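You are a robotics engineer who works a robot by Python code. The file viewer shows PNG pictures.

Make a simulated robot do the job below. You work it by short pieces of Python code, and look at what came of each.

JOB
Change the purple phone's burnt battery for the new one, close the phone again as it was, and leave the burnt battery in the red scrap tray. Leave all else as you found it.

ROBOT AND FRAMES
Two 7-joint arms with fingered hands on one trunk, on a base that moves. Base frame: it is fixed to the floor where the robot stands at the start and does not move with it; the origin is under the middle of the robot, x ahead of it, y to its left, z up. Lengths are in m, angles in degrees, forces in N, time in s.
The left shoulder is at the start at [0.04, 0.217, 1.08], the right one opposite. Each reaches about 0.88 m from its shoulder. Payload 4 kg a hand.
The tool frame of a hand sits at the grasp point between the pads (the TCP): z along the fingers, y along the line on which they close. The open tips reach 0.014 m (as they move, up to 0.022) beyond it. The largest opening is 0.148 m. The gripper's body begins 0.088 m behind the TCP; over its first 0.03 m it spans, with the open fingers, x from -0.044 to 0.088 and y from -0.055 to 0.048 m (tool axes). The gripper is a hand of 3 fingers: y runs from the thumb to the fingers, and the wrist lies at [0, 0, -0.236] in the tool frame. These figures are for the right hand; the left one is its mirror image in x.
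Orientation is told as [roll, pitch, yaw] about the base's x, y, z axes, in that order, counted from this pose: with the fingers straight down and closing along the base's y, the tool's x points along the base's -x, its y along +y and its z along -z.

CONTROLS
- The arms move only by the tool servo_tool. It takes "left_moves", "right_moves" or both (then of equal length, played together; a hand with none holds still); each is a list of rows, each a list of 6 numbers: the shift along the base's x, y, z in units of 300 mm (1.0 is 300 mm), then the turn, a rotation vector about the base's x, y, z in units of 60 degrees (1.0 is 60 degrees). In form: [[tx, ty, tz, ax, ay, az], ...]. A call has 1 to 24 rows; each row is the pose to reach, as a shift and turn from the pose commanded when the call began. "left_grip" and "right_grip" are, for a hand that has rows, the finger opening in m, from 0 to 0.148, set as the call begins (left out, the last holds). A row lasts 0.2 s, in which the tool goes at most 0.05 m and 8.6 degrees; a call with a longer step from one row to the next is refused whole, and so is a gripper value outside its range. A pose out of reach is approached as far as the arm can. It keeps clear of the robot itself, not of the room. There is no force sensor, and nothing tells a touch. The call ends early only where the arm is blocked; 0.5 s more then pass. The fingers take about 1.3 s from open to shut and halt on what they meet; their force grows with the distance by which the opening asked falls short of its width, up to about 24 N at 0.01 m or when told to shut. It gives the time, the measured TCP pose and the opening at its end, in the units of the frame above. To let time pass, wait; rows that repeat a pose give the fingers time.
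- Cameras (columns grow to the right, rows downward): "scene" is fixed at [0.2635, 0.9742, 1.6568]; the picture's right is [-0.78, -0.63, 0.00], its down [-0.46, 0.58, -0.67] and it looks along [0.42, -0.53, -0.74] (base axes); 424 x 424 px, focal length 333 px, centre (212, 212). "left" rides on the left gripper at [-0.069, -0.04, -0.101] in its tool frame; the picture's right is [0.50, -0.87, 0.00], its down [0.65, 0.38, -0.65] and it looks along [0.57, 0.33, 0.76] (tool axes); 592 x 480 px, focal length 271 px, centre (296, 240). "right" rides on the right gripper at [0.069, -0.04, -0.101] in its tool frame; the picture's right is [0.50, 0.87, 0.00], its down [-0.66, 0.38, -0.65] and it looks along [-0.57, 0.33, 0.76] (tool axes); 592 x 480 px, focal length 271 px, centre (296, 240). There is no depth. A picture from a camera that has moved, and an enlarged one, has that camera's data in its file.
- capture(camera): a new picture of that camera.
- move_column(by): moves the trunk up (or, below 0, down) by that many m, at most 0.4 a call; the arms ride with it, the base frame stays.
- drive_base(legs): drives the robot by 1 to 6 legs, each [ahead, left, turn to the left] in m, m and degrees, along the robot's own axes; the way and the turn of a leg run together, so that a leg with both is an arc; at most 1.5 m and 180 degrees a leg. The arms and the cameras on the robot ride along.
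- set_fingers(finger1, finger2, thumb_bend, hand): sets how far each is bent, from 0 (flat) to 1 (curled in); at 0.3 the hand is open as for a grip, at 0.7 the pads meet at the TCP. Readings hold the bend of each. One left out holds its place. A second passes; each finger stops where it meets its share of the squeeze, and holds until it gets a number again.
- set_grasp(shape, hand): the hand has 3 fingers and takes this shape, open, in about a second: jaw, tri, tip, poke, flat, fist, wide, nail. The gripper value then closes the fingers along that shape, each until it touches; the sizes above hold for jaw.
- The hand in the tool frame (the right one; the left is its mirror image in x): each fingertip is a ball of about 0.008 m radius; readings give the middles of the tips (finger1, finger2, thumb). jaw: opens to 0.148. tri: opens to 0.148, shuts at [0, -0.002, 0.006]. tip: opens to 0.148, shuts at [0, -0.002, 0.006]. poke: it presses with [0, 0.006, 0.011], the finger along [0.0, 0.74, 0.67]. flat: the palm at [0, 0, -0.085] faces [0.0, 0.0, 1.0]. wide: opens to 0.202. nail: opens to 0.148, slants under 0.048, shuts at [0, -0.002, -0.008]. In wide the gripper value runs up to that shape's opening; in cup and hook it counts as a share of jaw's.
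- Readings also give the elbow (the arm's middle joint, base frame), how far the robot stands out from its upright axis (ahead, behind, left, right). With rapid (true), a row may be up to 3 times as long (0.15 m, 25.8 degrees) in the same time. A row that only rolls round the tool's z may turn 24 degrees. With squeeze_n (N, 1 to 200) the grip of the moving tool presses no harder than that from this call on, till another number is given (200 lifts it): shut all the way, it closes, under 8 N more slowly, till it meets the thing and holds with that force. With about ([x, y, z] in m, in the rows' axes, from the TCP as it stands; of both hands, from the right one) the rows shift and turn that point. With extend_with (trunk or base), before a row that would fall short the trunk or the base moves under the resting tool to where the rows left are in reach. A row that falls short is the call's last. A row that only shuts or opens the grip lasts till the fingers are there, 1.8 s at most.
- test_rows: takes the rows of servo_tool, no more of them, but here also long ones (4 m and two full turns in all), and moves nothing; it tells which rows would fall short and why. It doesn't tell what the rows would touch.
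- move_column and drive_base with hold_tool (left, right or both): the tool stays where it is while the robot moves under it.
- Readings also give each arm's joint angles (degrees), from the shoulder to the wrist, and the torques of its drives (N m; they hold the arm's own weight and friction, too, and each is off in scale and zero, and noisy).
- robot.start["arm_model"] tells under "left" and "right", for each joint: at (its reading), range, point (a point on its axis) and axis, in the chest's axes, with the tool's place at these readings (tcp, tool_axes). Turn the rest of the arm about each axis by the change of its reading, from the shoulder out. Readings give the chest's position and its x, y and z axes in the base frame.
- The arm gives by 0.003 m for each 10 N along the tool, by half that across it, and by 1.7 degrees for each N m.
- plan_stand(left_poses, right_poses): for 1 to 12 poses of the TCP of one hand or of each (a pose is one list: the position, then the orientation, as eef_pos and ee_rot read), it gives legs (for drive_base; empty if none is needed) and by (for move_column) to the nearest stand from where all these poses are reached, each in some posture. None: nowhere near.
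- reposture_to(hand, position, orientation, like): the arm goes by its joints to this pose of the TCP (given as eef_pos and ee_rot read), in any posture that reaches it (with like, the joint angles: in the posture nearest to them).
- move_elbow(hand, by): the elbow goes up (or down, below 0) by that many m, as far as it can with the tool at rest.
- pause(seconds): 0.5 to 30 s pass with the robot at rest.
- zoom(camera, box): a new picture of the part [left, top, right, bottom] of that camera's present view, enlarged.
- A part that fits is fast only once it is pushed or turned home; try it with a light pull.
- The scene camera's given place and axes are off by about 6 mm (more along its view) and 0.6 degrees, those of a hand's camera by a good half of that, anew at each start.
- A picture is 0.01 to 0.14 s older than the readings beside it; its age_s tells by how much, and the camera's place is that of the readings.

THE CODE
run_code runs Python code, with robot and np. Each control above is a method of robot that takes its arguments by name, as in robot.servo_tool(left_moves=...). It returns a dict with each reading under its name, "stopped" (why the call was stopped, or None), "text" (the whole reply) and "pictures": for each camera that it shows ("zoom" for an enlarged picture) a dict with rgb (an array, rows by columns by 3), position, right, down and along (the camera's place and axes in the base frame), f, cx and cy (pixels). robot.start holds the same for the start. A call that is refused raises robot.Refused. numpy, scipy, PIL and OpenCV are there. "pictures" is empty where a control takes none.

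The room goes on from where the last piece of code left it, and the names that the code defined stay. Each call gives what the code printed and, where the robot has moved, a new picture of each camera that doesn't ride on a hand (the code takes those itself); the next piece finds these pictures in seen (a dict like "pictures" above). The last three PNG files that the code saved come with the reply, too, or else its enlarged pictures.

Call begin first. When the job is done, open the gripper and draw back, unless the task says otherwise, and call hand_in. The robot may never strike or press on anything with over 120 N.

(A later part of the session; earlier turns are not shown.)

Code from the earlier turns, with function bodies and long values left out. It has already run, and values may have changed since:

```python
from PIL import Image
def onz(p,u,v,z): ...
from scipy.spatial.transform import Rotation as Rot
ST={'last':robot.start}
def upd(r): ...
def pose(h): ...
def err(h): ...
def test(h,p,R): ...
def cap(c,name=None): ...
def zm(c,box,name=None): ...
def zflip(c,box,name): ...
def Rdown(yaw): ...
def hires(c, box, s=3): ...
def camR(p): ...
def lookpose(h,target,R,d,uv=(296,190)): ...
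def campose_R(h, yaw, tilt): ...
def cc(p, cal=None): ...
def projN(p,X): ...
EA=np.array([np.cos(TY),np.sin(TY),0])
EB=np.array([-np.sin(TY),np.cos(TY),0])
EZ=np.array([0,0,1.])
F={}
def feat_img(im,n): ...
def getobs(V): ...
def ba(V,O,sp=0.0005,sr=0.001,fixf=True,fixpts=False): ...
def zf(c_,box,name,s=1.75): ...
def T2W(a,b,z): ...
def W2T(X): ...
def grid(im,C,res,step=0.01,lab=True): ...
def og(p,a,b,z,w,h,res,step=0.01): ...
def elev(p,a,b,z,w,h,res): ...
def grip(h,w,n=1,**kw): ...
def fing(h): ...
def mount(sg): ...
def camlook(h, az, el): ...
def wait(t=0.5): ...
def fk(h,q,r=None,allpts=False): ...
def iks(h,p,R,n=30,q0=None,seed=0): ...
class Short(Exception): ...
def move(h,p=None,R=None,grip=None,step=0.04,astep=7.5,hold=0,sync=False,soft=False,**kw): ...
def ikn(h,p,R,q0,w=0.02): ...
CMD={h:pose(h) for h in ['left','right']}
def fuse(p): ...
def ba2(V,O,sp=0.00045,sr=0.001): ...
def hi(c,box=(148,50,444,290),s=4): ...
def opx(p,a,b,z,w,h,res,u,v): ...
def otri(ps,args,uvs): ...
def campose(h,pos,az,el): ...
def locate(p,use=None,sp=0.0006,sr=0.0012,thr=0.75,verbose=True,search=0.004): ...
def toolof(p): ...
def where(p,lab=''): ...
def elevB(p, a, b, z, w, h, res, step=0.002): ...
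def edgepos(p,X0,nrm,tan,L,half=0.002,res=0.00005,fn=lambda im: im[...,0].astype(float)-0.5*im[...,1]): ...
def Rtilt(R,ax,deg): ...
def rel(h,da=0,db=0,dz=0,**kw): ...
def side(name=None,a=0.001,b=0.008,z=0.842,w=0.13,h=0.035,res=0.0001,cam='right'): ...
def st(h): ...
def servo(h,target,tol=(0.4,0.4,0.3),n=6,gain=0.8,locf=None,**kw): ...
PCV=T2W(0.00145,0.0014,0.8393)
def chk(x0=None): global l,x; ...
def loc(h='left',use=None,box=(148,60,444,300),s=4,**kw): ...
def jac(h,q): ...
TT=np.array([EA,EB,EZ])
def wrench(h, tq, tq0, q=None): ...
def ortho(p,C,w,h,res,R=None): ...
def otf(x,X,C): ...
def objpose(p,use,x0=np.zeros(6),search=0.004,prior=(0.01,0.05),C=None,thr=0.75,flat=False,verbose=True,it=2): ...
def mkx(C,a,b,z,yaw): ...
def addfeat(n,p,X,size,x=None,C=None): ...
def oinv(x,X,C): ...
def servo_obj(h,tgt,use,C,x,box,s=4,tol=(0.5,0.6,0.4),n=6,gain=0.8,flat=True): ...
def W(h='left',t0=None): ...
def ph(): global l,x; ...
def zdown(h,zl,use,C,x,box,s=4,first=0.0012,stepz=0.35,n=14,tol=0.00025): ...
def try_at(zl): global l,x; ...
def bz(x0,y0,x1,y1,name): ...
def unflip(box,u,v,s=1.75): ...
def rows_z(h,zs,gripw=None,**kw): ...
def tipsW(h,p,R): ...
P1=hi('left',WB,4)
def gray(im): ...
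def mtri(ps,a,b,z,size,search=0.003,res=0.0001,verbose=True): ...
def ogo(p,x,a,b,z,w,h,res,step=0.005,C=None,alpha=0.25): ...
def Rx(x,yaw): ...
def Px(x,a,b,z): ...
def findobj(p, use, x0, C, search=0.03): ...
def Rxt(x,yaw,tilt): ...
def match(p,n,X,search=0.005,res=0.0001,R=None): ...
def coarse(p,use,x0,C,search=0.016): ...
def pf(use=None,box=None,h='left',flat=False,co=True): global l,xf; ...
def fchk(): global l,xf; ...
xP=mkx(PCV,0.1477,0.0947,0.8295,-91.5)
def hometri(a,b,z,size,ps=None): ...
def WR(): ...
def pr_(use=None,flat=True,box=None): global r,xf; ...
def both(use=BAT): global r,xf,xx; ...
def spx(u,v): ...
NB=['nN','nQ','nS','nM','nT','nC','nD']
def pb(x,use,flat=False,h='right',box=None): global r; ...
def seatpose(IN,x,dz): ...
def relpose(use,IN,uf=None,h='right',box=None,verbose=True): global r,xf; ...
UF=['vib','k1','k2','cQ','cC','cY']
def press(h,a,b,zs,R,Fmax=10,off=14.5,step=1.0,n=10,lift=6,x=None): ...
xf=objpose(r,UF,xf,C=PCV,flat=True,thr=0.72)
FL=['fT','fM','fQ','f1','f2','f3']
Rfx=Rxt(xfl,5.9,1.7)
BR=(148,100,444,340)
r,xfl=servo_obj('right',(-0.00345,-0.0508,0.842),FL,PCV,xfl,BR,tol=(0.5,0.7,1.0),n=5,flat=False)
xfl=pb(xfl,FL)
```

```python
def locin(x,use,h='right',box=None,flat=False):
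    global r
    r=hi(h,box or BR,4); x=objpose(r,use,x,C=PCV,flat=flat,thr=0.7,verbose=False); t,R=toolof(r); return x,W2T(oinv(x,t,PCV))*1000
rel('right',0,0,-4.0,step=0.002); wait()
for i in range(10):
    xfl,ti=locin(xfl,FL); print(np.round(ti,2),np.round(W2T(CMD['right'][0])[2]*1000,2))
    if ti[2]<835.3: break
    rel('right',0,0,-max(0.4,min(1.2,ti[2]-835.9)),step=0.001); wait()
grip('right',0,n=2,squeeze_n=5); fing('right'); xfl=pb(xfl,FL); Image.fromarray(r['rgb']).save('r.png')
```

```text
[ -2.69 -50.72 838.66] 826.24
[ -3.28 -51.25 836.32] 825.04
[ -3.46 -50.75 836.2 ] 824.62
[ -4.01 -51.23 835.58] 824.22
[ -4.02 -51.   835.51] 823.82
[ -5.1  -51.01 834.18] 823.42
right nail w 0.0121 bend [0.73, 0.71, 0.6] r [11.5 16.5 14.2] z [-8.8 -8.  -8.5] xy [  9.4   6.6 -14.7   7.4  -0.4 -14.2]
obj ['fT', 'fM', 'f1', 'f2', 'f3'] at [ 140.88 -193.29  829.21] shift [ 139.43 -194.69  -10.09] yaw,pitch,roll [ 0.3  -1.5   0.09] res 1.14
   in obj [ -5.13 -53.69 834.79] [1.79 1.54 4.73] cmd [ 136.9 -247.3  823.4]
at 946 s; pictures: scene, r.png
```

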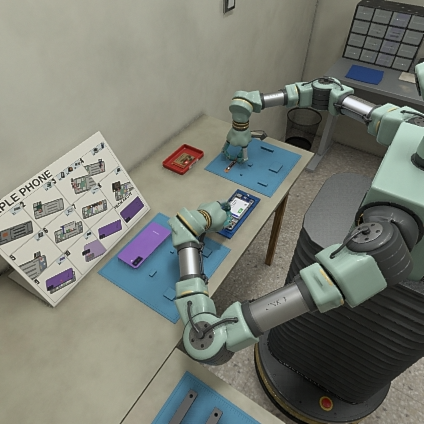

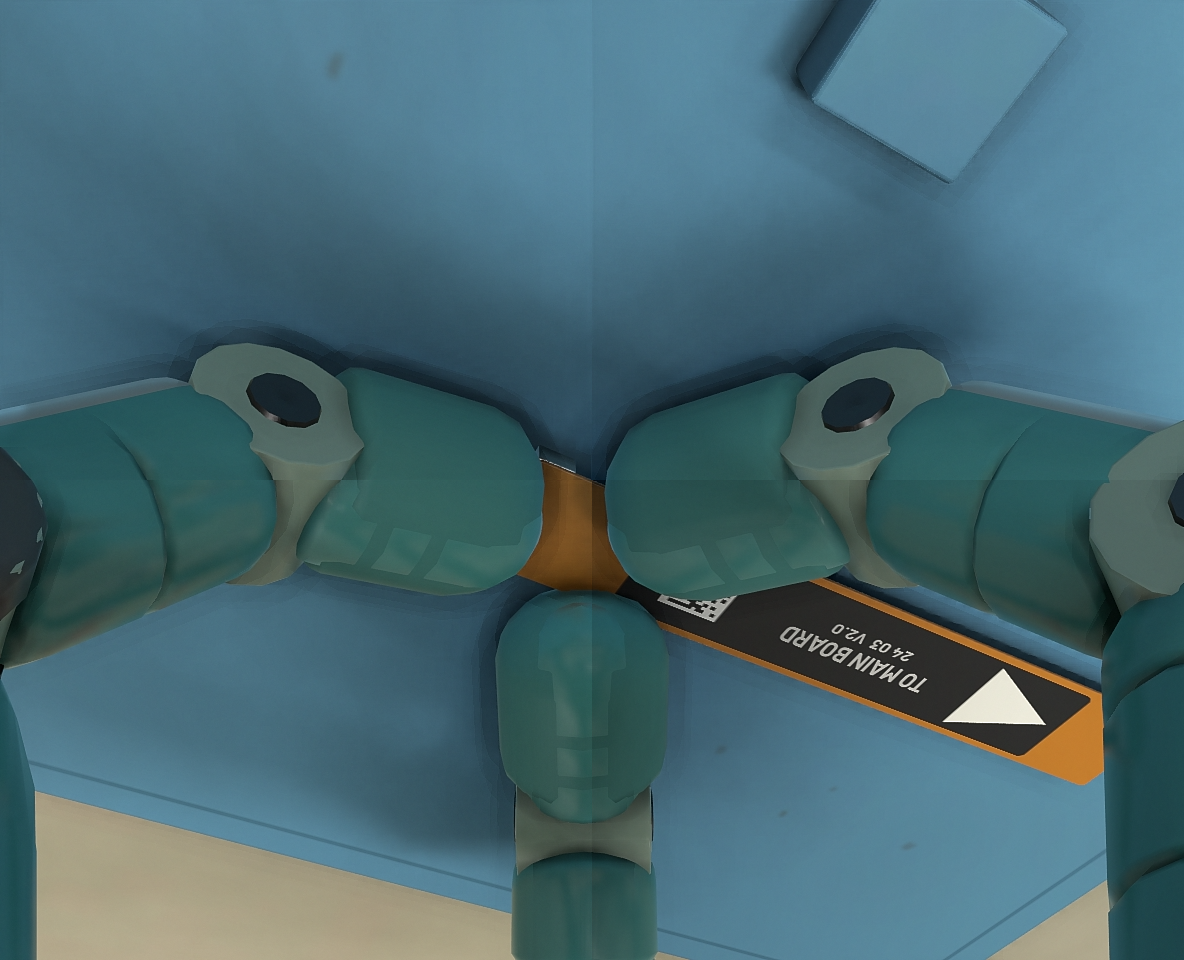

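```python
grip('right',0.025,n=2); fing('right'); xfl=pb(xfl,FL)
rel('right',0,0,4,step=0.002); wait(); xfl=pb(xfl,FL)
```

```text
right nail w 0.0255 bend [0.68, 0.68, 0.57] r [20.5 20.9 20.8] z [-8.1 -9.1 -8.5] xy [ 17.9   9.9 -17.7  11.1   0.  -20.8]
obj: nothing matched
   in obj [ -5.37 -53.45 834.27] [1.79 1.56 4.79] cmd [ 136.9 -247.3  823.4]
obj: nothing matched
   in obj [ -4.37 -52.15 839.31] [1.77 1.54 4.72] cmd [ 136.9 -247.3  827.4]
at 949 s; pictures: scene, 2805_zoom.png, 2806_zoom.png, 2807_zoom.png
```

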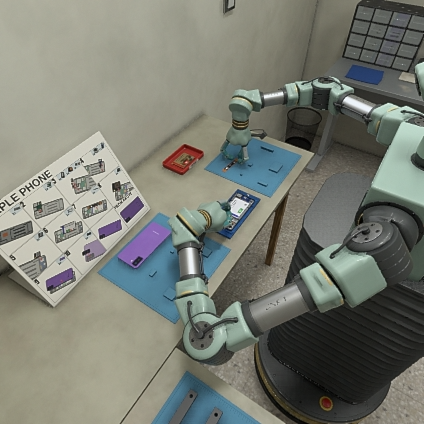

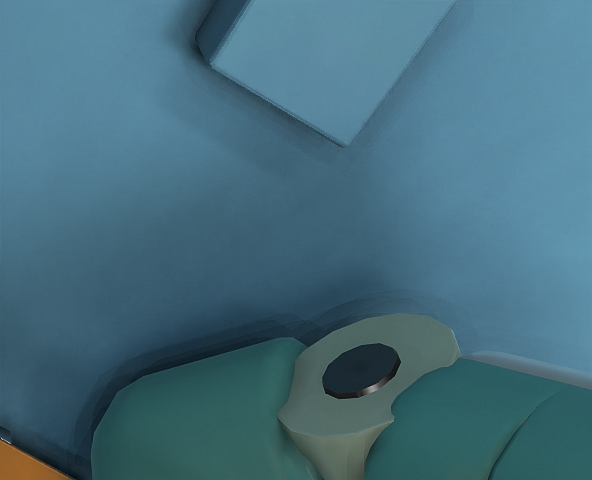

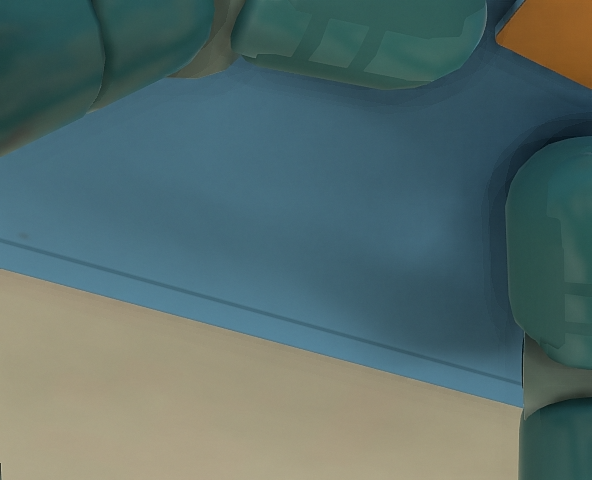

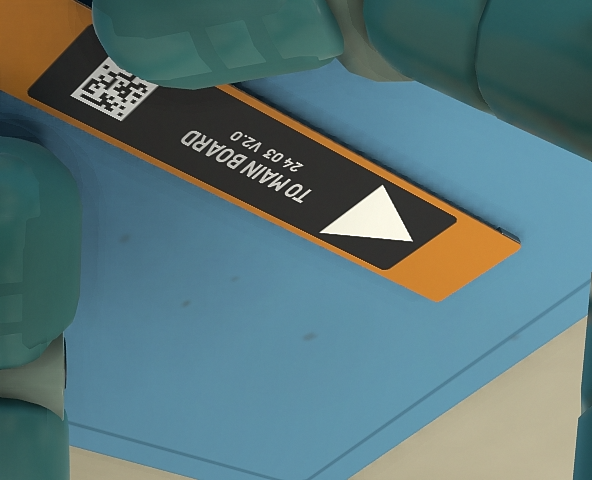

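```python
def refind(p,pair,x0,yaws=range(-14,15,2),search=0.014):
    best=None
    for dy in yaws:
        R=Rot.from_rotvec([0,0,x0[5]+np.radians(dy)]).as_matrix(); pts=[]; sc=0
        for n in pair:
            X=otf(x0,F[n],PCV); uv,s=match(p,n,X,search=search,R=R)
            if uv is None: sc=-9; break
            pts.append(onz(cc(p),*uv,X[2])); sc+=s
        if sc>0 and (best is None or sc>best[0]): best=(sc,pts)
    sc,pts=best; d0=F[pair[1]]-F[pair[0]]; d1=pts[1]-pts[0]
    yw=np.arctan2(d1[1],d1[0])-np.arctan2(d0[1],d0[0]); yw=(yw+np.pi)%(2*np.pi)-np.pi
    x=np.zeros(6); x[5]=yw; x[:3]=(pts[0]+pts[1])/2-otf(x,(F[pair[0]]+F[pair[1]])/2,PCV); print('refind',round(sc,2),np.degrees(yw),np.linalg.norm(d1)/np.linalg.norm(d0)); return x
xfl[2]=-0.0115; xfl[3:5]=0
xfl=refind(r,('fT','f2'),xfl); xfl=objpose(r,FL,xfl,C=PCV,thr=0.7)
xz=xfl.copy(); xz[3:5]=0
move('right',Px(xfl,-3.45,-50.8,843),Rxt(xz,5.9,1.5),step=0.004); 
r,xfl=servo_obj('right',(-0.00345,-0.0508,0.839),FL,PCV,xfl,BR,tol=(0.5,0.7,0.8),n=5,flat=False); xfl=pb(xfl,FL)
```

```text
refind 1.97 -5.494926300923832 0.9893907313082752
obj ['fT', 'fM', 'fQ', 'f1', 'f2', 'f3'] at [ 146.11 -191.03  828.09] shift [ 144.66 -192.43  -11.21] yaw,pitch,roll [-6.12 -0.1  -0.87] res 0.34
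in obj [ -4.59 -50.44 844.57] yaw [2.47 0.16 5.97] cmd [ 135.67 -242.35  832.57]
in obj [ -3.81 -51.06 840.65] yaw [2.47 0.37 5.98] cmd [ 136.59 -242.52  828.12]
in obj [ -4.11 -50.53 839.29] yaw [2.43 0.5  5.95] cmd [ 136.88 -242.58  826.8 ]
in obj [ -3.3  -51.06 838.67] yaw [2.48 0.57 5.98] cmd [ 137.4  -242.63  826.81]
obj ['fT', 'fM', 'fQ', 'f1', 'f2', 'f3'] at [ 146.71 -191.66  827.88] shift [ 145.26 -193.06  -11.42] yaw,pitch,roll [-6.23 -0.74 -0.96] res 0.42
   in obj [ -3.31 -51.07 838.69] [2.47 0.7  5.97] cmd [ 137.4 -242.6  826.8]
at 953 s; pictures: scene, 2834_zoom.png, 2835_zoom.png, 2836_zoom.png
```

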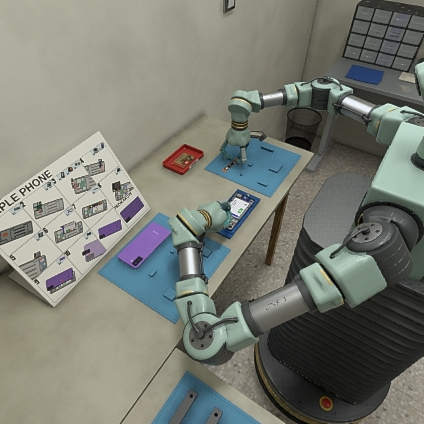

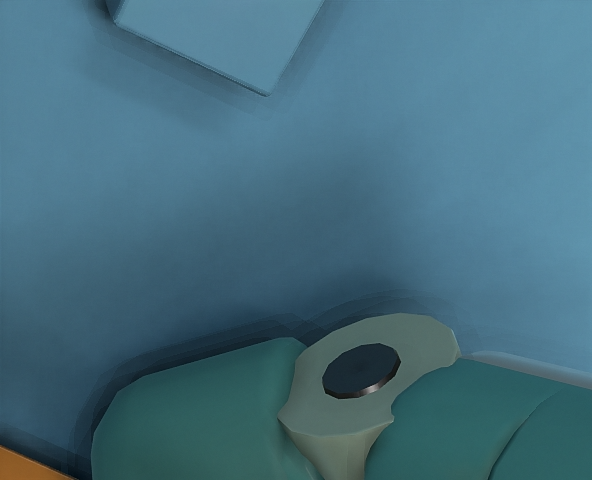

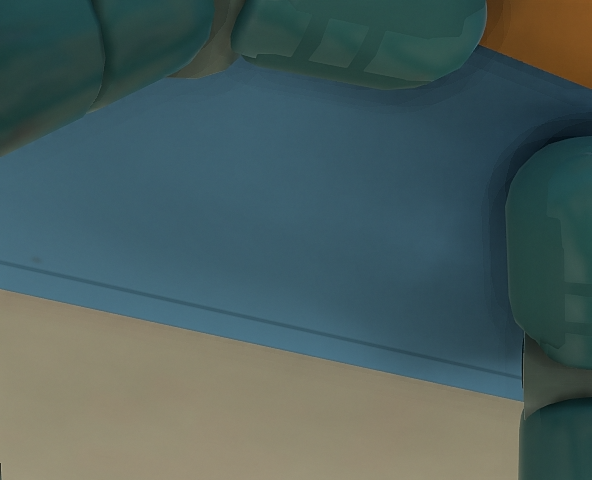

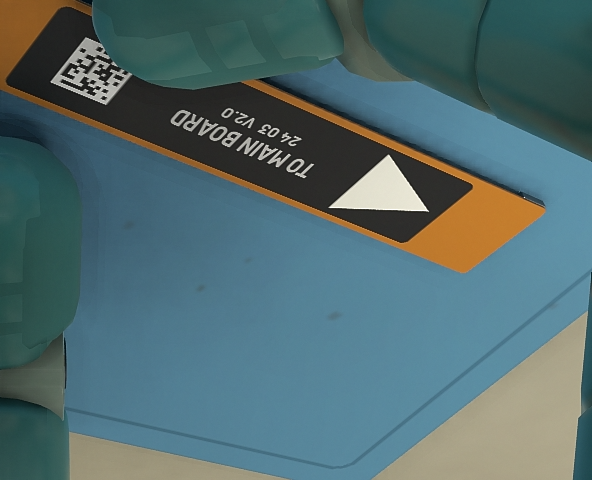

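```python
rel('right',0,0,-2.2,step=0.001); wait()
for i in range(14):
    xfl[3:5]=Rot.from_matrix(Rot.from_rotvec([0,0,xfl[5]]).as_matrix()@Rtilt(np.eye(3),EA,-0.9)).as_rotvec()[:2]
    xfl,ti=locin(xfl,FL); print(np.round(ti,2),np.round(W2T(CMD['right'][0])[2]*1000,2))
    if 835.05<ti[2]<835.62 and abs(ti[0]+3.45)<1.2: break
    dz=np.clip((835.35-ti[2])*0.6,-0.6,0.6); da=np.clip(-(ti[0]+3.45)*0.5,-0.4,0.4) if abs(ti[0]+3.45)>0.6 else 0
    rel('right',da,0,dz,step=0.001); wait()
fing('right')
grip('right',0,n=2,squeeze_n=5); fing('right'); xfl=pb(xfl,FL); Image.fromarray(r['rgb']).save('r.png')
```

```text
[ -3.16 -50.81 835.72] 824.61
[ -2.59 -49.57 835.26] 824.39
right nail w 0.0255 bend [0.68, 0.68, 0.57] r [20.5 20.9 20.8] z [-8.1 -9.1 -8.5] xy [ 17.9   9.9 -17.7  11.1   0.  -20.8]
right nail w 0.0129 bend [0.72, 0.72, 0.6] r [13.9 13.2 15.2] z [-8.1 -8.5 -7.9] xy [ 12.5   6.1 -11.8   6.    0.1 -15.2]
obj: nothing matched
   in obj [ -2.48 -49.73 835.25] [2.45 0.14 5.92] cmd [ 137.4 -242.6  824.4]
at 957 s; pictures: scene, r.png
```

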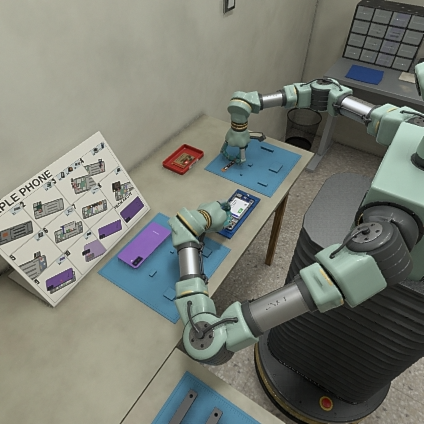

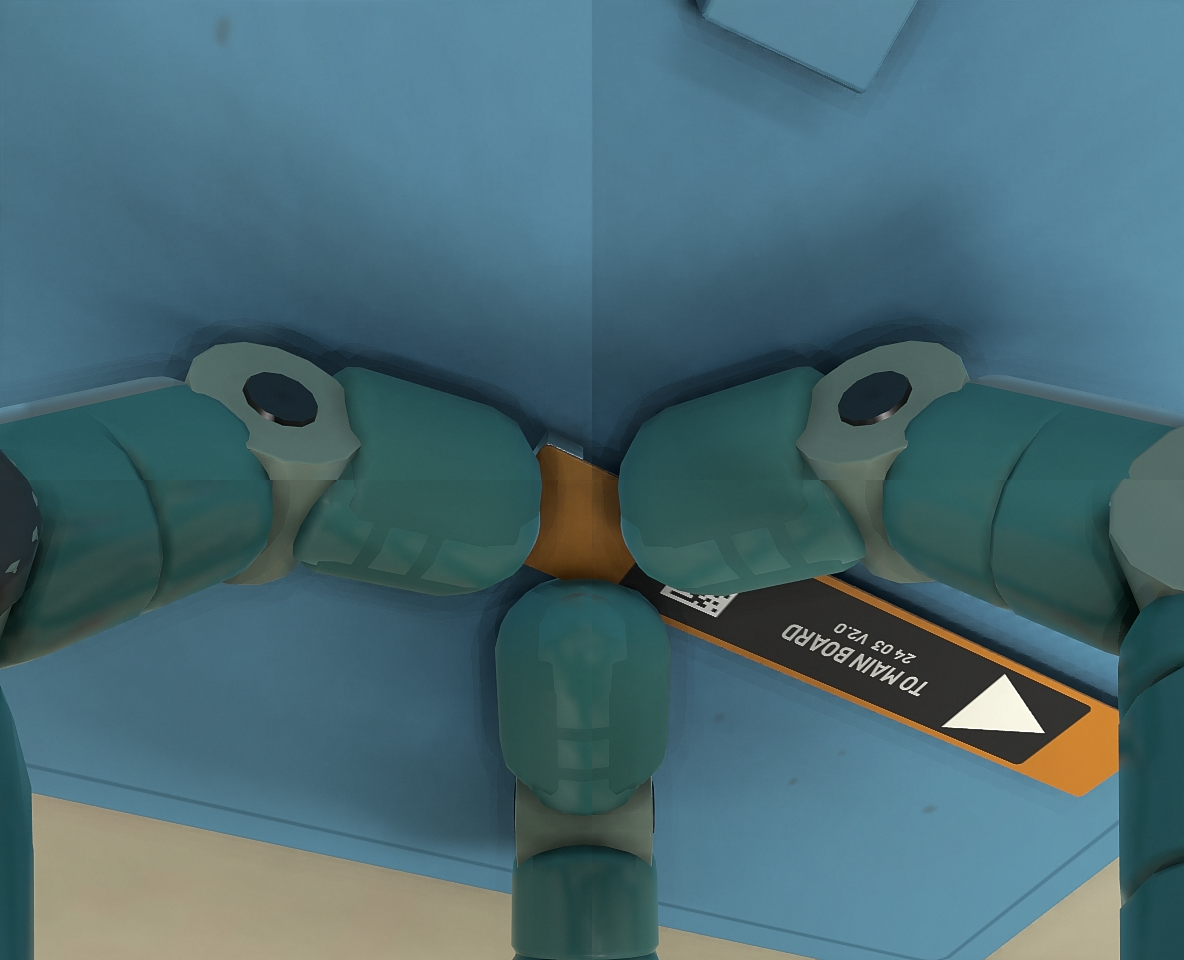

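```python
x1=refind(r,('fT','f2'),np.concatenate([xfl[:3]+EZ*0.001,[0,0,xfl[5]]]),yaws=range(-6,7,2)); x1=objpose(r,FL,x1,C=PCV,thr=0.7); x1=pb(x1,FL)
u,v=projN(cap('left'),T2W(0.14,-0.21,0.828)); LB3=(u-40,v-32.4,u+40,v+32.5); zf('left',LB3,'a.png')
```

```text
refind 1.88 -7.396082569723245 1.0234804512305316
obj ['fT', 'fM', 'f1', 'f2', 'f3'] at [ 148.34 -189.02  829.34] shift [ 146.89 -190.42   -9.96] yaw,pitch,roll [-6.64 -0.08  0.91] res 0.38
obj ['fT', 'fM', 'f1', 'f2', 'f3'] at [ 148.47 -188.88  829.19] shift [ 147.02 -190.28  -10.11] yaw,pitch,roll [-6.59 -0.17  0.99] res 0.34
   in obj [ -3.42 -53.42 834.91] [0.58 0.19 6.31] cmd [ 137.4 -242.6  824.4]
at 957 s; pictures: a.png
```

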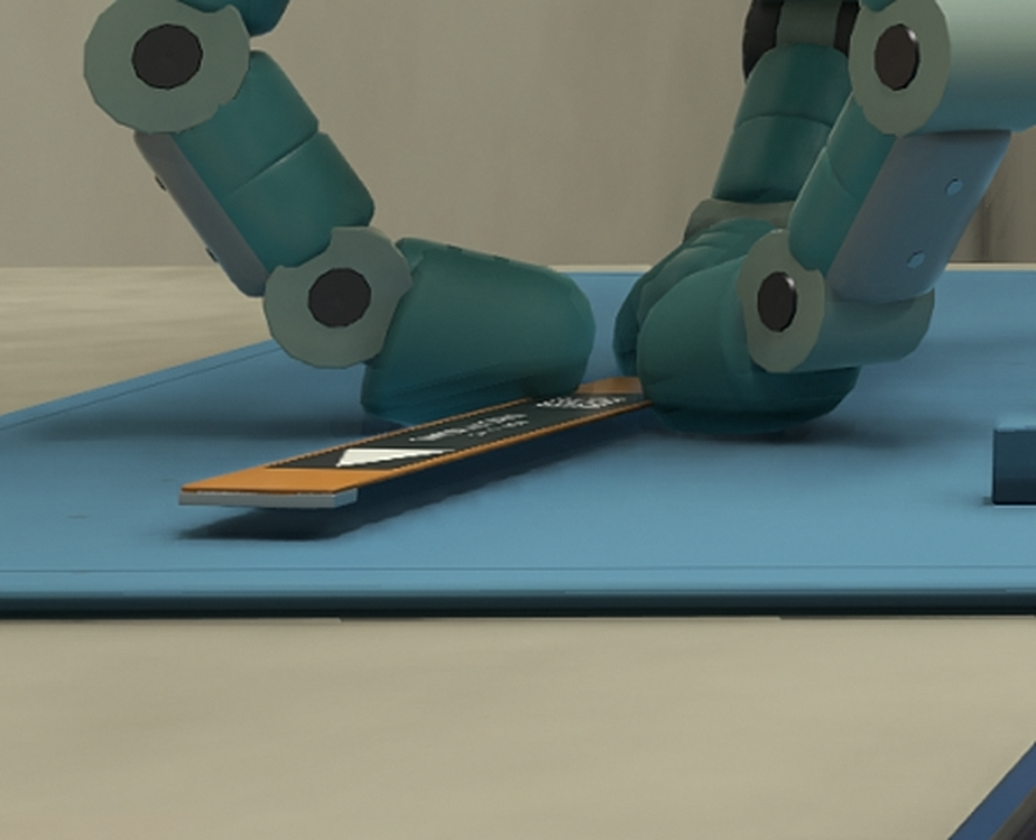

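```python
rel('right',0,0,6,step=0.003); x1[2]+=0.006; x1=pb(x1,FL); fing('right')
t,R=toolof(r); FIN=(oinv(x1,t,PCV),Rot.from_rotvec(x1[3:]).inv().as_matrix()@R)
rel('right',0,0,28,step=0.01)
xf[2]=0
p_,R_=seatpose(FIN,xf,24); move('right',p_,R_,step=0.02)
p_,R_=seatpose(FIN,xf,8); move('right',p_,R_,step=0.005); wait(); fing('right')
UF2=['vib','k1','cC','cQ','nS','nM','nT','nC','spg','spk','nQ']
FL2=['fT','fM','f1','f2','f3']
d,e=relpose(FL2,FIN,uf=UF2); Image.fromarray(r['rgb']).save('r.png')
u,v=projN(cap('left'),T2W(-0.0035,0.0,0.840)); LB5=(u-49.3,v-40,u+49.3,v+40); zf('left',LB5,'a.png')
```

```text
obj ['fT', 'fM', 'f1', 'f2', 'f3'] at [ 146.7  -188.37  836.34] shift [ 145.25 -189.77   -2.96] yaw,pitch,roll [-6.17 -0.27  1.26] res 0.35
   in obj [ -3.36 -53.33 835.06] [0.25 0.24 5.95] cmd [ 137.4 -242.6  830.4]
right nail w 0.0126 bend [0.72, 0.72, 0.6] r [13.9 13.2 15.2] z [-8.1 -8.5 -7.9] xy [ 12.5   6.1 -11.8   6.    0.1 -15.2]
right nail w 0.0125 bend [0.72, 0.72, 0.6] r [13.9 13.2 14. ] z [-8.1 -8.5 -8.2] xy [ 12.5   6.1 -11.8   6.    0.5 -14. ]
obj ['vib', 'nS', 'nT', 'nC'] at [  1.86   2.17 839.46] shift [0.41 0.77 0.16] yaw,pitch,roll [ 0.02 -0.   -0.  ] res 0.32
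REL shift [-0.77 -0.2   8.25] yaw,pitch,roll [ 0.17 -0.27 -0.21] inhand [ -3.43 -53.45 835.11] cmd [ -3.45 -52.27 843.06]
at 963 s; pictures: scene, r.png, a.png
```

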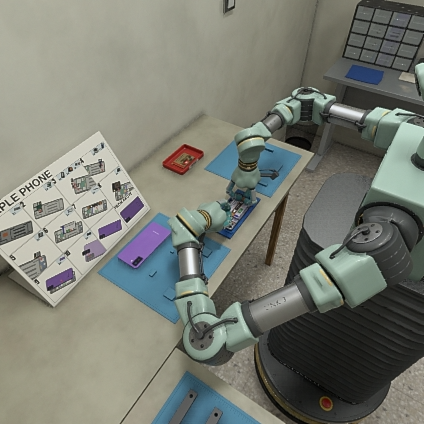

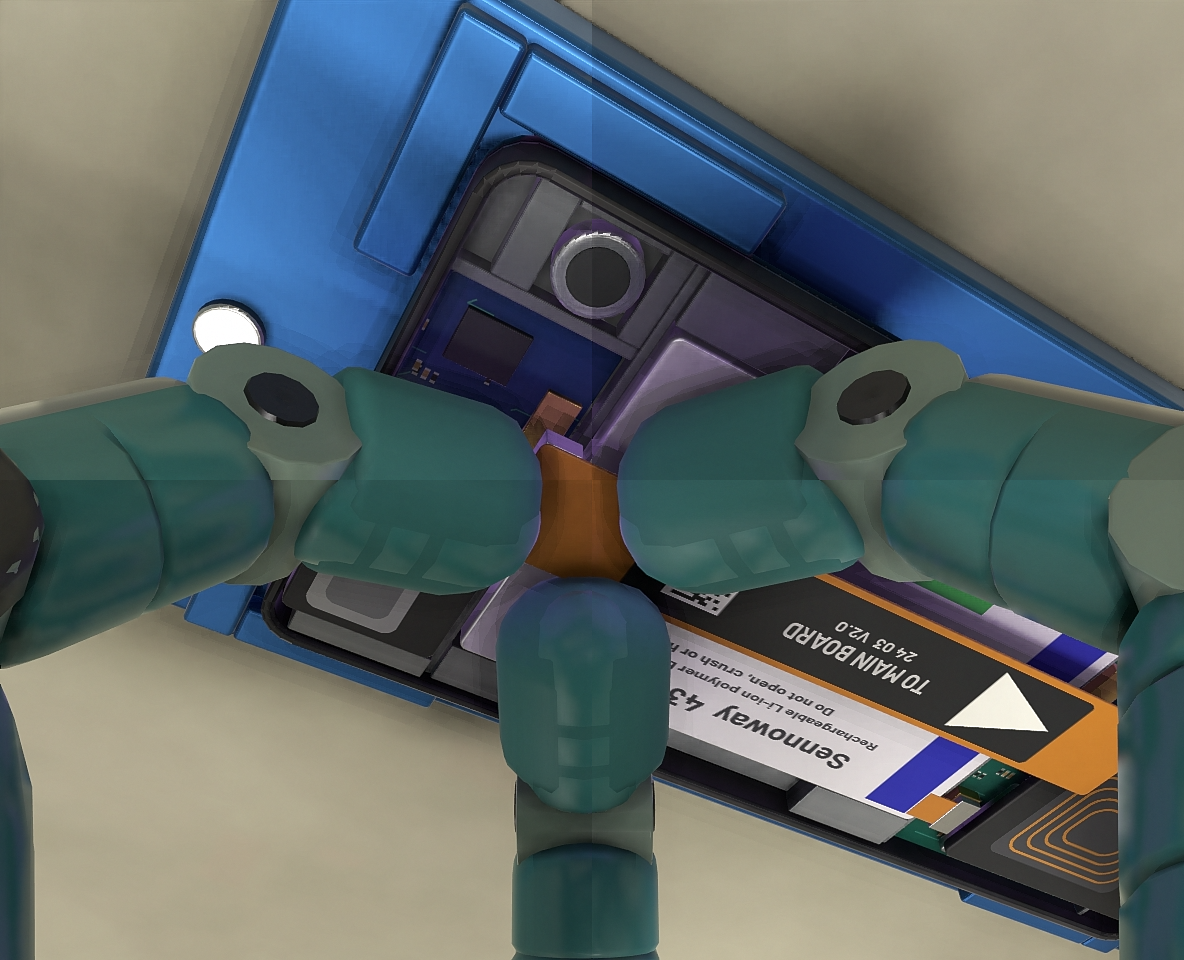

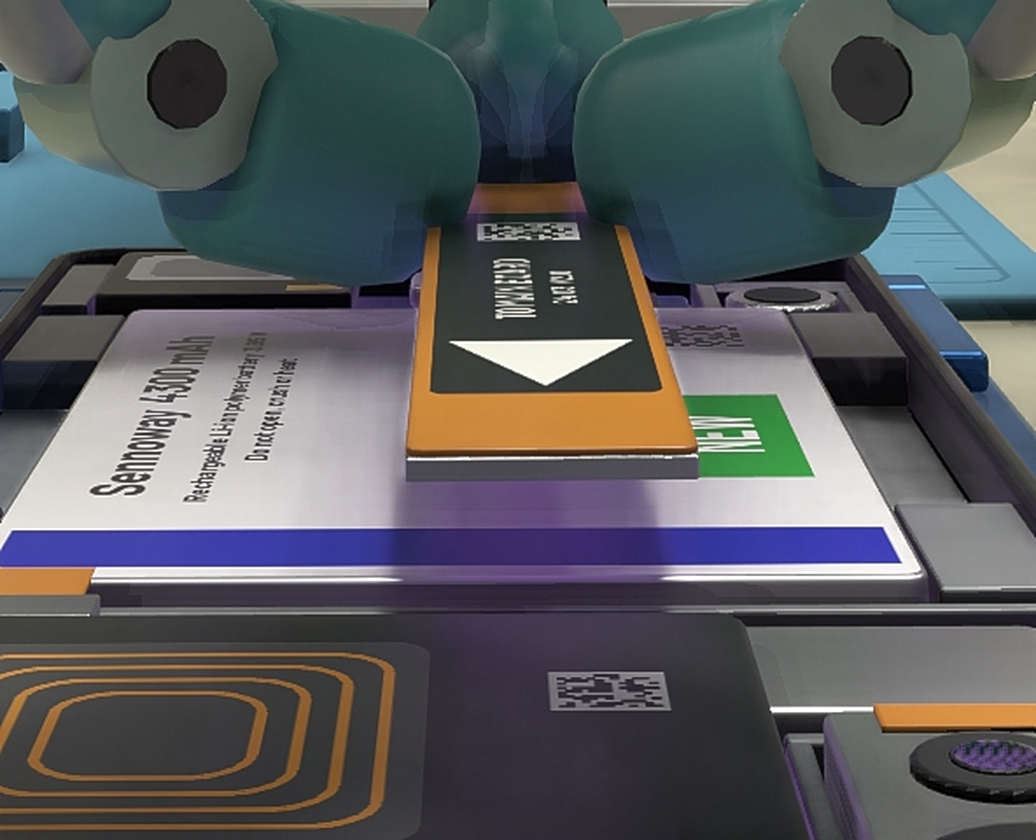

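```python
move('right',CMD['right'][0]+0.0006*EA-0.005*EZ,Rtilt(Rtilt(CMD['right'][1],EZ,-0.17),EA,-0.15),step=0.002); wait()
d,e=relpose(FL2,FIN,uf=UF2,verbose=False); TQR=list(ST['last']['right_joint torques'])
for i in range(10):
    ea=-d[0]; eb=-d[1]
    da=np.clip(ea*0.5,-0.5,0.5) if abs(ea)>0.25 else 0; db=np.clip(eb*0.4,-0.4,0.4) if abs(eb)>0.3 else 0
    ok=abs(ea)<0.45 and abs(eb)<0.5
    dz=-0.7 if ok else (-0.4 if d[2]>2.2 else 0)
    rel('right',da,db,dz,step=0.001); wait(); d,e=relpose(FL2,FIN,uf=UF2,verbose=False)
    if d[2]<0.75: break
print(WR()); zf('left',LB5,'a.png')
```

```text
REL shift [-0.19  1.3   2.76] yaw,pitch,roll [-0.29 -0.22 -0.19] inhand [ -3.43 -53.45 835.12] cmd [ -2.85 -52.27 838.06]
REL shift [-0.28  0.21  2.41] yaw,pitch,roll [-0.28 -0.31 -0.21] inhand [ -3.45 -53.46 835.14] cmd [ -2.85 -52.67 837.66]
REL shift [ 0.51 -0.32  2.15] yaw,pitch,roll [-0.27 -0.27 -0.19] inhand [ -3.47 -53.48 835.17] cmd [ -2.72 -52.67 836.96]
REL shift [-0.15 -0.59  1.89] yaw,pitch,roll [-0.29 -0.29 -0.22] inhand [ -3.44 -53.46 835.13] cmd [ -2.97 -52.54 836.96]
REL shift [ 0.32 -0.09  2.38] yaw,pitch,roll [-0.28 -0.24 -0.19] inhand [ -3.44 -53.46 835.13] cmd [ -2.97 -52.31 836.96]
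REL shift [-0.16 -0.05  2.17] yaw,pitch,roll [-0.27 -0.27 -0.21] inhand [ -3.44 -53.45 835.13] cmd [ -3.13 -52.31 836.26]
REL shift [-1.06 -0.45  0.7 ] yaw,pitch,roll [-0.3  -0.25 -0.25] inhand [ -3.43 -53.45 835.12] cmd [ -3.13 -52.31 835.56]
[ 0.9  0.4 -0.3]
at 971 s; pictures: scene, a.png
```

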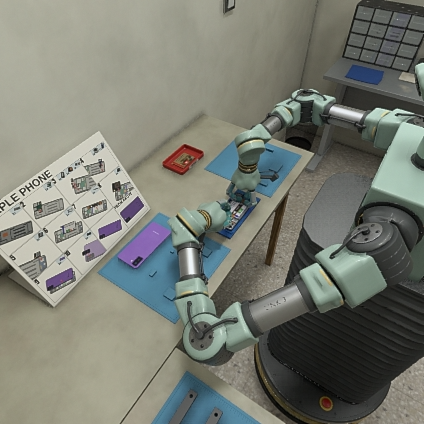

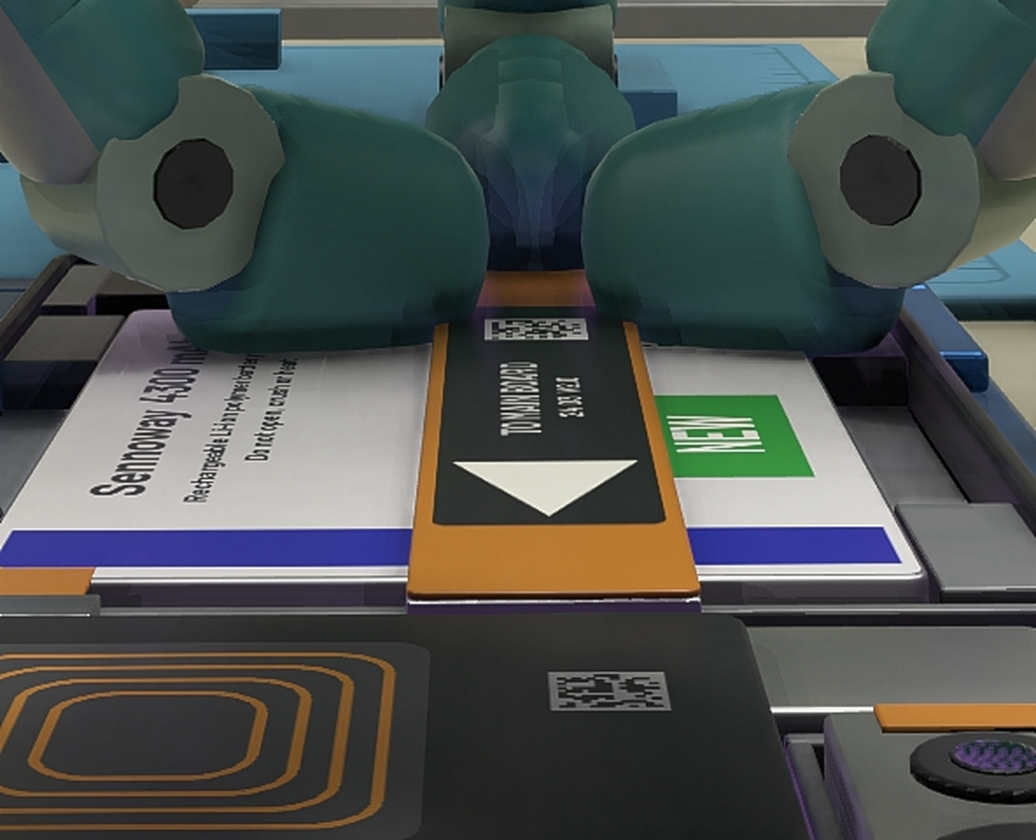

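```python
move('right',CMD['right'][0]+0.0006*EA+0.0001*EB,Rtilt(CMD['right'][1],EZ,0.15),step=0.001); wait(); d,e=relpose(FL2,FIN,uf=UF2,verbose=False)
for i in range(6):
    ea=-d[0]; eb=-d[1]
    da=np.clip(ea*0.5,-0.5,0.5) if abs(ea)>0.25 else 0; db=np.clip(eb*0.4,-0.4,0.4) if abs(eb)>0.3 else 0
    ok=abs(ea)<0.4 and abs(eb)<0.45
    rel('right',da,db,-0.6 if ok else 0,step=0.001); wait(); d,e=relpose(FL2,FIN,uf=UF2,verbose=False); print('  ',WR())
    if d[2]<0.15 or WR()[2]<-2: break
fing('right'); zf('left',LB5,'a.png')
```

```text
REL shift [-0.04  0.04 -0.04] yaw,pitch,roll [-0.33 -0.19 -0.58] inhand [ -3.51 -53.59 835.32] cmd [ -2.53 -52.21 835.56]
REL shift [ 0.05  0.05 -0.03] yaw,pitch,roll [-0.28 -0.12 -0.31] inhand [ -3.45 -53.48 835.22] cmd [ -2.53 -52.21 834.96]
   [ 0.4  1.1 -2.1]
right nail w 0.0121 bend [0.72, 0.72, 0.6] r [13.9 13.2 14. ] z [-8.1 -8.5 -8.2] xy [ 12.5   6.1 -11.8   6.    0.5 -14. ]
at 973 s; pictures: scene, a.png
```

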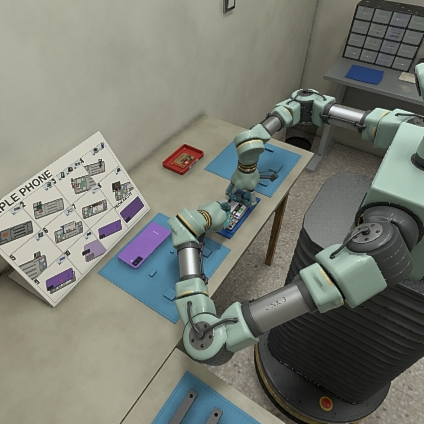

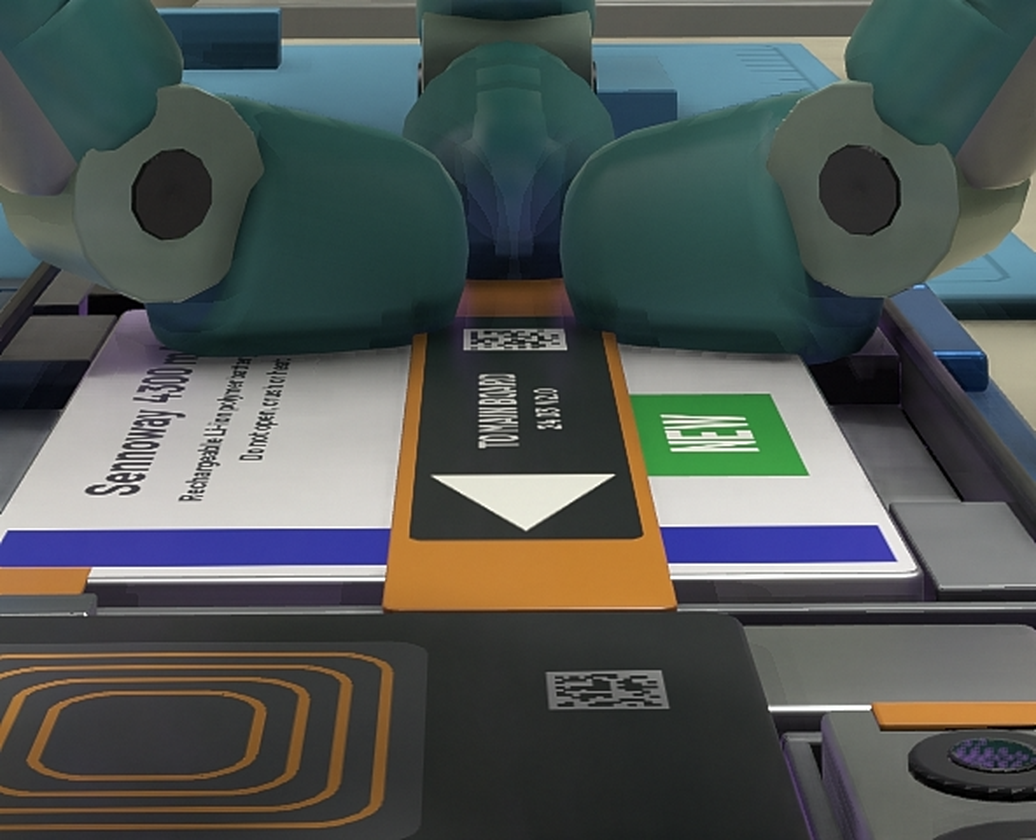

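```python
rel('right',0,0,-1.0,step=0.001); wait(); d,e=relpose(FL2,FIN,uf=UF2,verbose=False); print(WR())
grip('right',0.026,n=2); fing('right')
def relst(use,uf,box=None,h='right'):
    global r,xf
    r=hi(h,box or BR,4); xf=objpose(r,uf,xf,C=PCV,thr=0.72,flat=True); out=[]
    for n in use:
        X=otf(xf,F[n],PCV); uv,s=match(r,n,X,search=0.004,R=Rot.from_rotvec(xf[3:]).as_matrix())
        if uv is not None and s>0.7: out.append((n,np.round(TT@(onz(cc(r),*uv,X[2])-X)*1000,2)[:2].tolist()))
    print('   ',out)
relst(FL,UF2)
rel('right',0,0,4,step=0.002); rel('right',0,0,14); wait(); relst(FL,UF2); zf('left',LB5,'a.png')
```

```text
REL shift [ 0.09  0.05 -0.04] yaw,pitch,roll [-0.37 -0.2  -0.26] inhand [ -3.49 -53.5  835.13] cmd [ -2.53 -52.21 833.96]
[-0.3 -0.2 -1.7]
right nail w 0.0286 bend [0.67, 0.67, 0.56] r [22.7 22.1 20.5] z [-7.5 -8.2 -7.5] xy [ 19.3  11.9 -19.   11.3  -0.1 -20.5]
obj ['vib', 'nS', 'nT', 'nC', 'spg', 'spk'] at [  1.48   2.46 839.28] shift [ 0.03  1.06 -0.02] yaw,pitch,roll [ 0.1 -0.  -0. ] res 0.6
    [('fT', [2.03, 0.9]), ('fM', [2.84, 0.99]), ('fQ', [3.62, 1.03]), ('f1', [2.62, 1.03]), ('f2', [3.04, 1.04]), ('f3', [1.84, 0.9])]
obj ['vib', 'k1', 'cC', 'nS', 'nT', 'nC'] at [  1.43   2.66 838.96] shift [-0.02  1.26 -0.34] yaw,pitch,roll [ 0.14  0.   -0.  ] res 2.86
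    [('fT', [2.06, 0.94]), ('fM', [2.83, 1.02]), ('f1', [2.64, 1.05]), ('f3', [1.88, 0.94])]
at 978 s; pictures: scene, a.png
```

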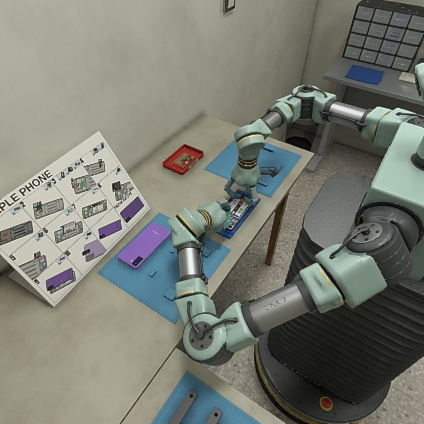

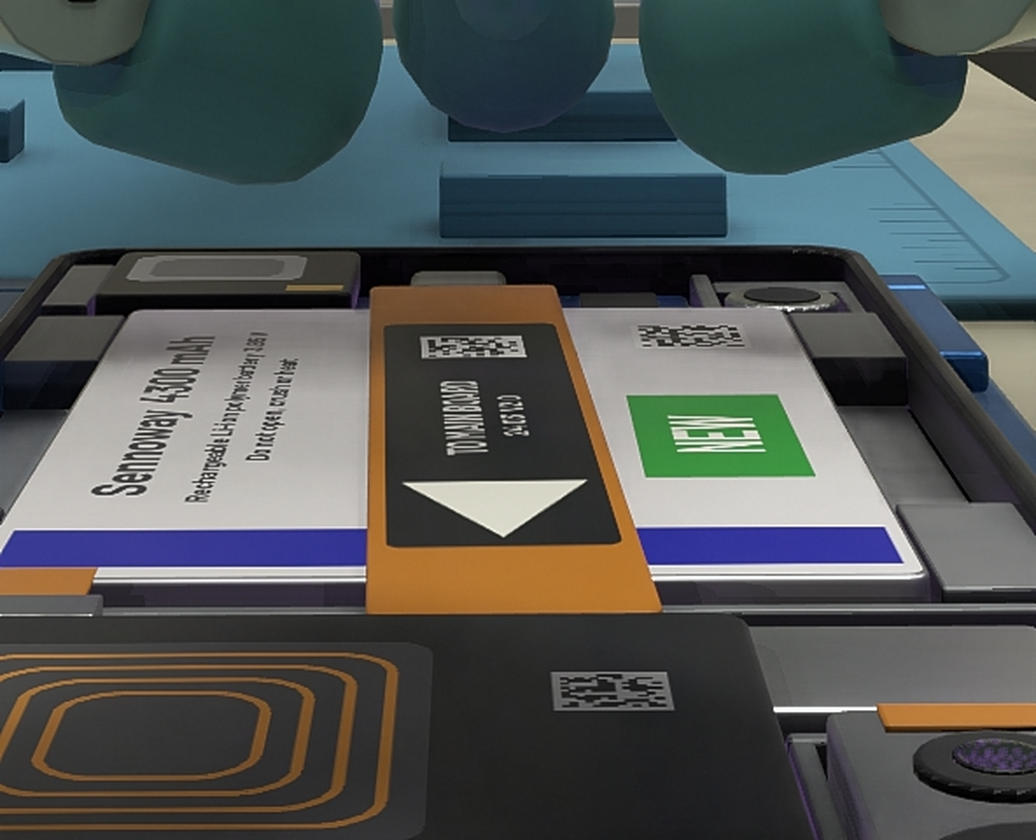

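```python
x1=xf.copy(); x1[:3]+=TT.T@np.array([0.0022,0.001,0]); x1[5]+=np.radians(1.9); x1=objpose(r,FL,x1,C=PCV,flat=True,thr=0.7)
x1z=x1.copy(); x1z[2]=0
move('right',Px(x1z,-3.45,-52.3,843),Rxt(x1z,5.9,1.6),step=0.006,grip=0.023); wait(1.0); fing('right')
r,x1=servo_obj('right',(-0.00345,-0.0523,0.839),FL,PCV,x1,BR,tol=(0.5,0.7,0.9),n=5,flat=True)
TQR=list(ST['last']['right_joint torques'])
rel('right',0,0,-2.2,step=0.001); wait()
for i in range(8):
    x1,ti=locin(x1,FL,flat=True); print(np.round(ti,2),np.round(W2T(CMD['right'][0])[2]*1000,2),WR())
    if WR()[2]<-2.0 and ti[2]<836.2: break
    rel('right',0,0,-0.6,step=0.001); wait()
fing('right')
```

```text
obj ['fT', 'fM', 'fQ', 'f1', 'f3'] at [  3.86   3.93 838.83] shift [ 2.41  2.53 -0.47] yaw,pitch,roll [ 2.1 -0.  -0. ] res 0.39
right nail w 0.0232 bend [0.7, 0.69, 0.57] r [19.7 19.2 18.7] z [-7.9 -8.7 -7.6] xy [ 16.9  10.2 -16.4   9.9  -0.9 -18.7]
in obj [ -3.33 -53.2  844.55] yaw [ 1.63 -0.03  5.91] cmd [  0.93 -49.92 843.  ]
in obj [ -3.04 -52.64 839.24] yaw [ 1.62 -0.01  5.9 ] cmd [  0.9  -49.2  838.56]
[ -3.92 -51.73 837.62] 836.36 [1.  0.9 0.1]
[ -3.66 -51.43 837.34] 835.76 [0.7 0.9 0.5]
[ -4.44 -51.63 836.03] 835.16 [-0.4 -0.6  0.3]
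[ -4.34 -51.7  836.1 ] 834.56 [1.1 0.5 0.7]
[ -3.69 -51.83 835.4 ] 833.96 [ 1.1 -1.9 -2. ]
[ -3.56 -51.96 835.56] 833.36 [ 1.6 -0.6 -2.7]
right nail w 0.0233 bend [0.69, 0.7, 0.57] r [19.7 19.2 18.7] z [-7.9 -8.7 -7.6] xy [ 16.9  10.2 -16.4   9.9  -0.9 -18.7]
at 988 s; pictures: scene, 3002_zoom.png, 3003_zoom.png, 3004_zoom.png
```

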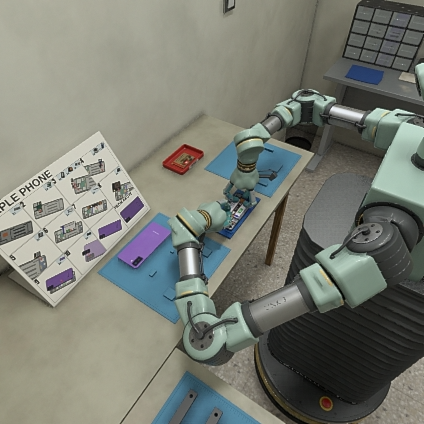

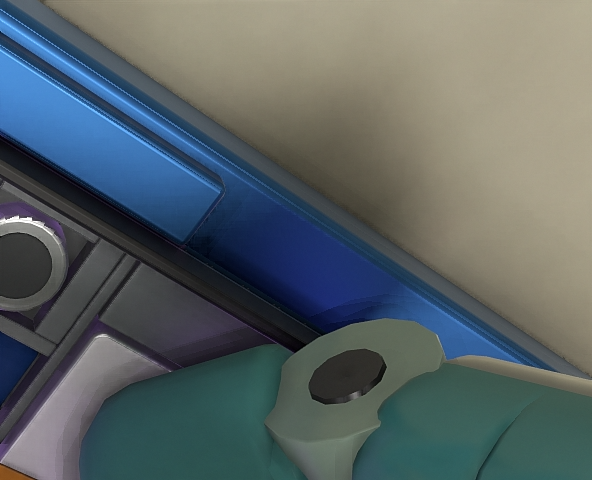

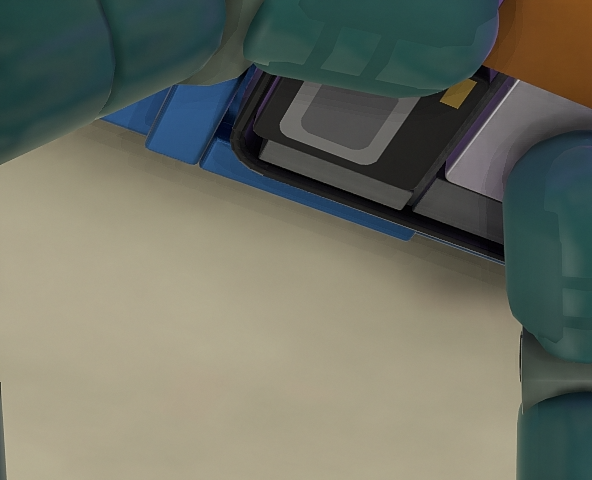

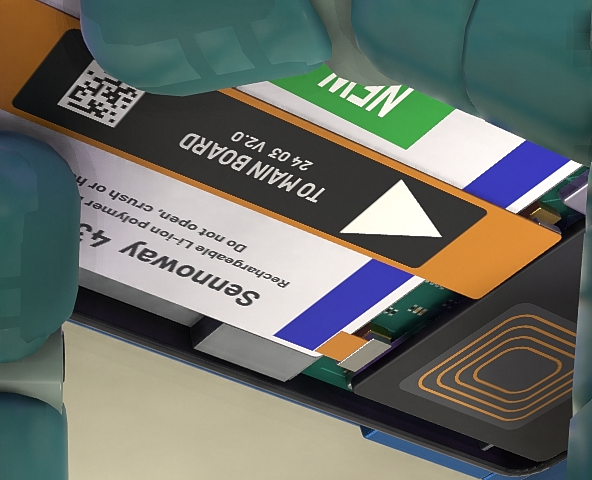

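```python
grip('right',0,n=2,squeeze_n=5); fing('right'); x1=pb(x1,FL)
rel('right',0,0,4.2,step=0.001); wait(); x1[2]+=0.002; x1=pb(x1,FL); fing('right')
t,R=toolof(r); FIN=(oinv(x1,t,PCV),Rot.from_rotvec(x1[3:]).inv().as_matrix()@R)
d,e=relpose(FL2,FIN,uf=UF2); zf('left',LB5,'a.png')
```

```text
right nail w 0.0169 bend [0.71, 0.71, 0.59] r [16.4 17.2 15.8] z [-8.1 -8.  -8.5] xy [ 14.5   7.6 -15.    8.4  -0.1 -15.8]
obj ['fT', 'fM', 'f1', 'f2', 'f3'] at [  3.58   4.67 839.42] shift [2.13 3.27 0.12] yaw,pitch,roll [ 1.86 -0.08  0.03] res 0.32
   in obj [ -3.15 -52.04 835.98] [ 1.68 -0.05  6.13] cmd [  0.9 -49.2 833.4]
obj ['fT', 'fM', 'f1', 'f2', 'f3'] at [  2.26   4.33 839.63] shift [0.81 2.93 0.33] yaw,pitch,roll [ 1.04 -0.18 -0.71] res 0.37
   in obj [ -1.94 -54.93 836.95] [2.34 0.23 6.84] cmd [  0.9 -49.2 837.6]
right nail w 0.0085 bend [0.75, 0.75, 0.6] r [ 9.3  8.2 13.3] z [-11.3 -10.1  -7.2] xy [  8.4   3.9  -7.2   3.9   0.1 -13.3]
obj ['vib', 'nS', 'nT', 'nC'] at [  0.83   2.69 839.45] shift [-0.62  1.29  0.15] yaw,pitch,roll [-0.01 -0.   -0.  ] res 0.21
REL shift [1.34 1.29 0.45] yaw,pitch,roll [ 0.98 -0.27 -0.83] inhand [ -1.71 -54.69 836.59] cmd [  0.9  -49.2  837.56]
at 996 s; pictures: scene, a.png
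```

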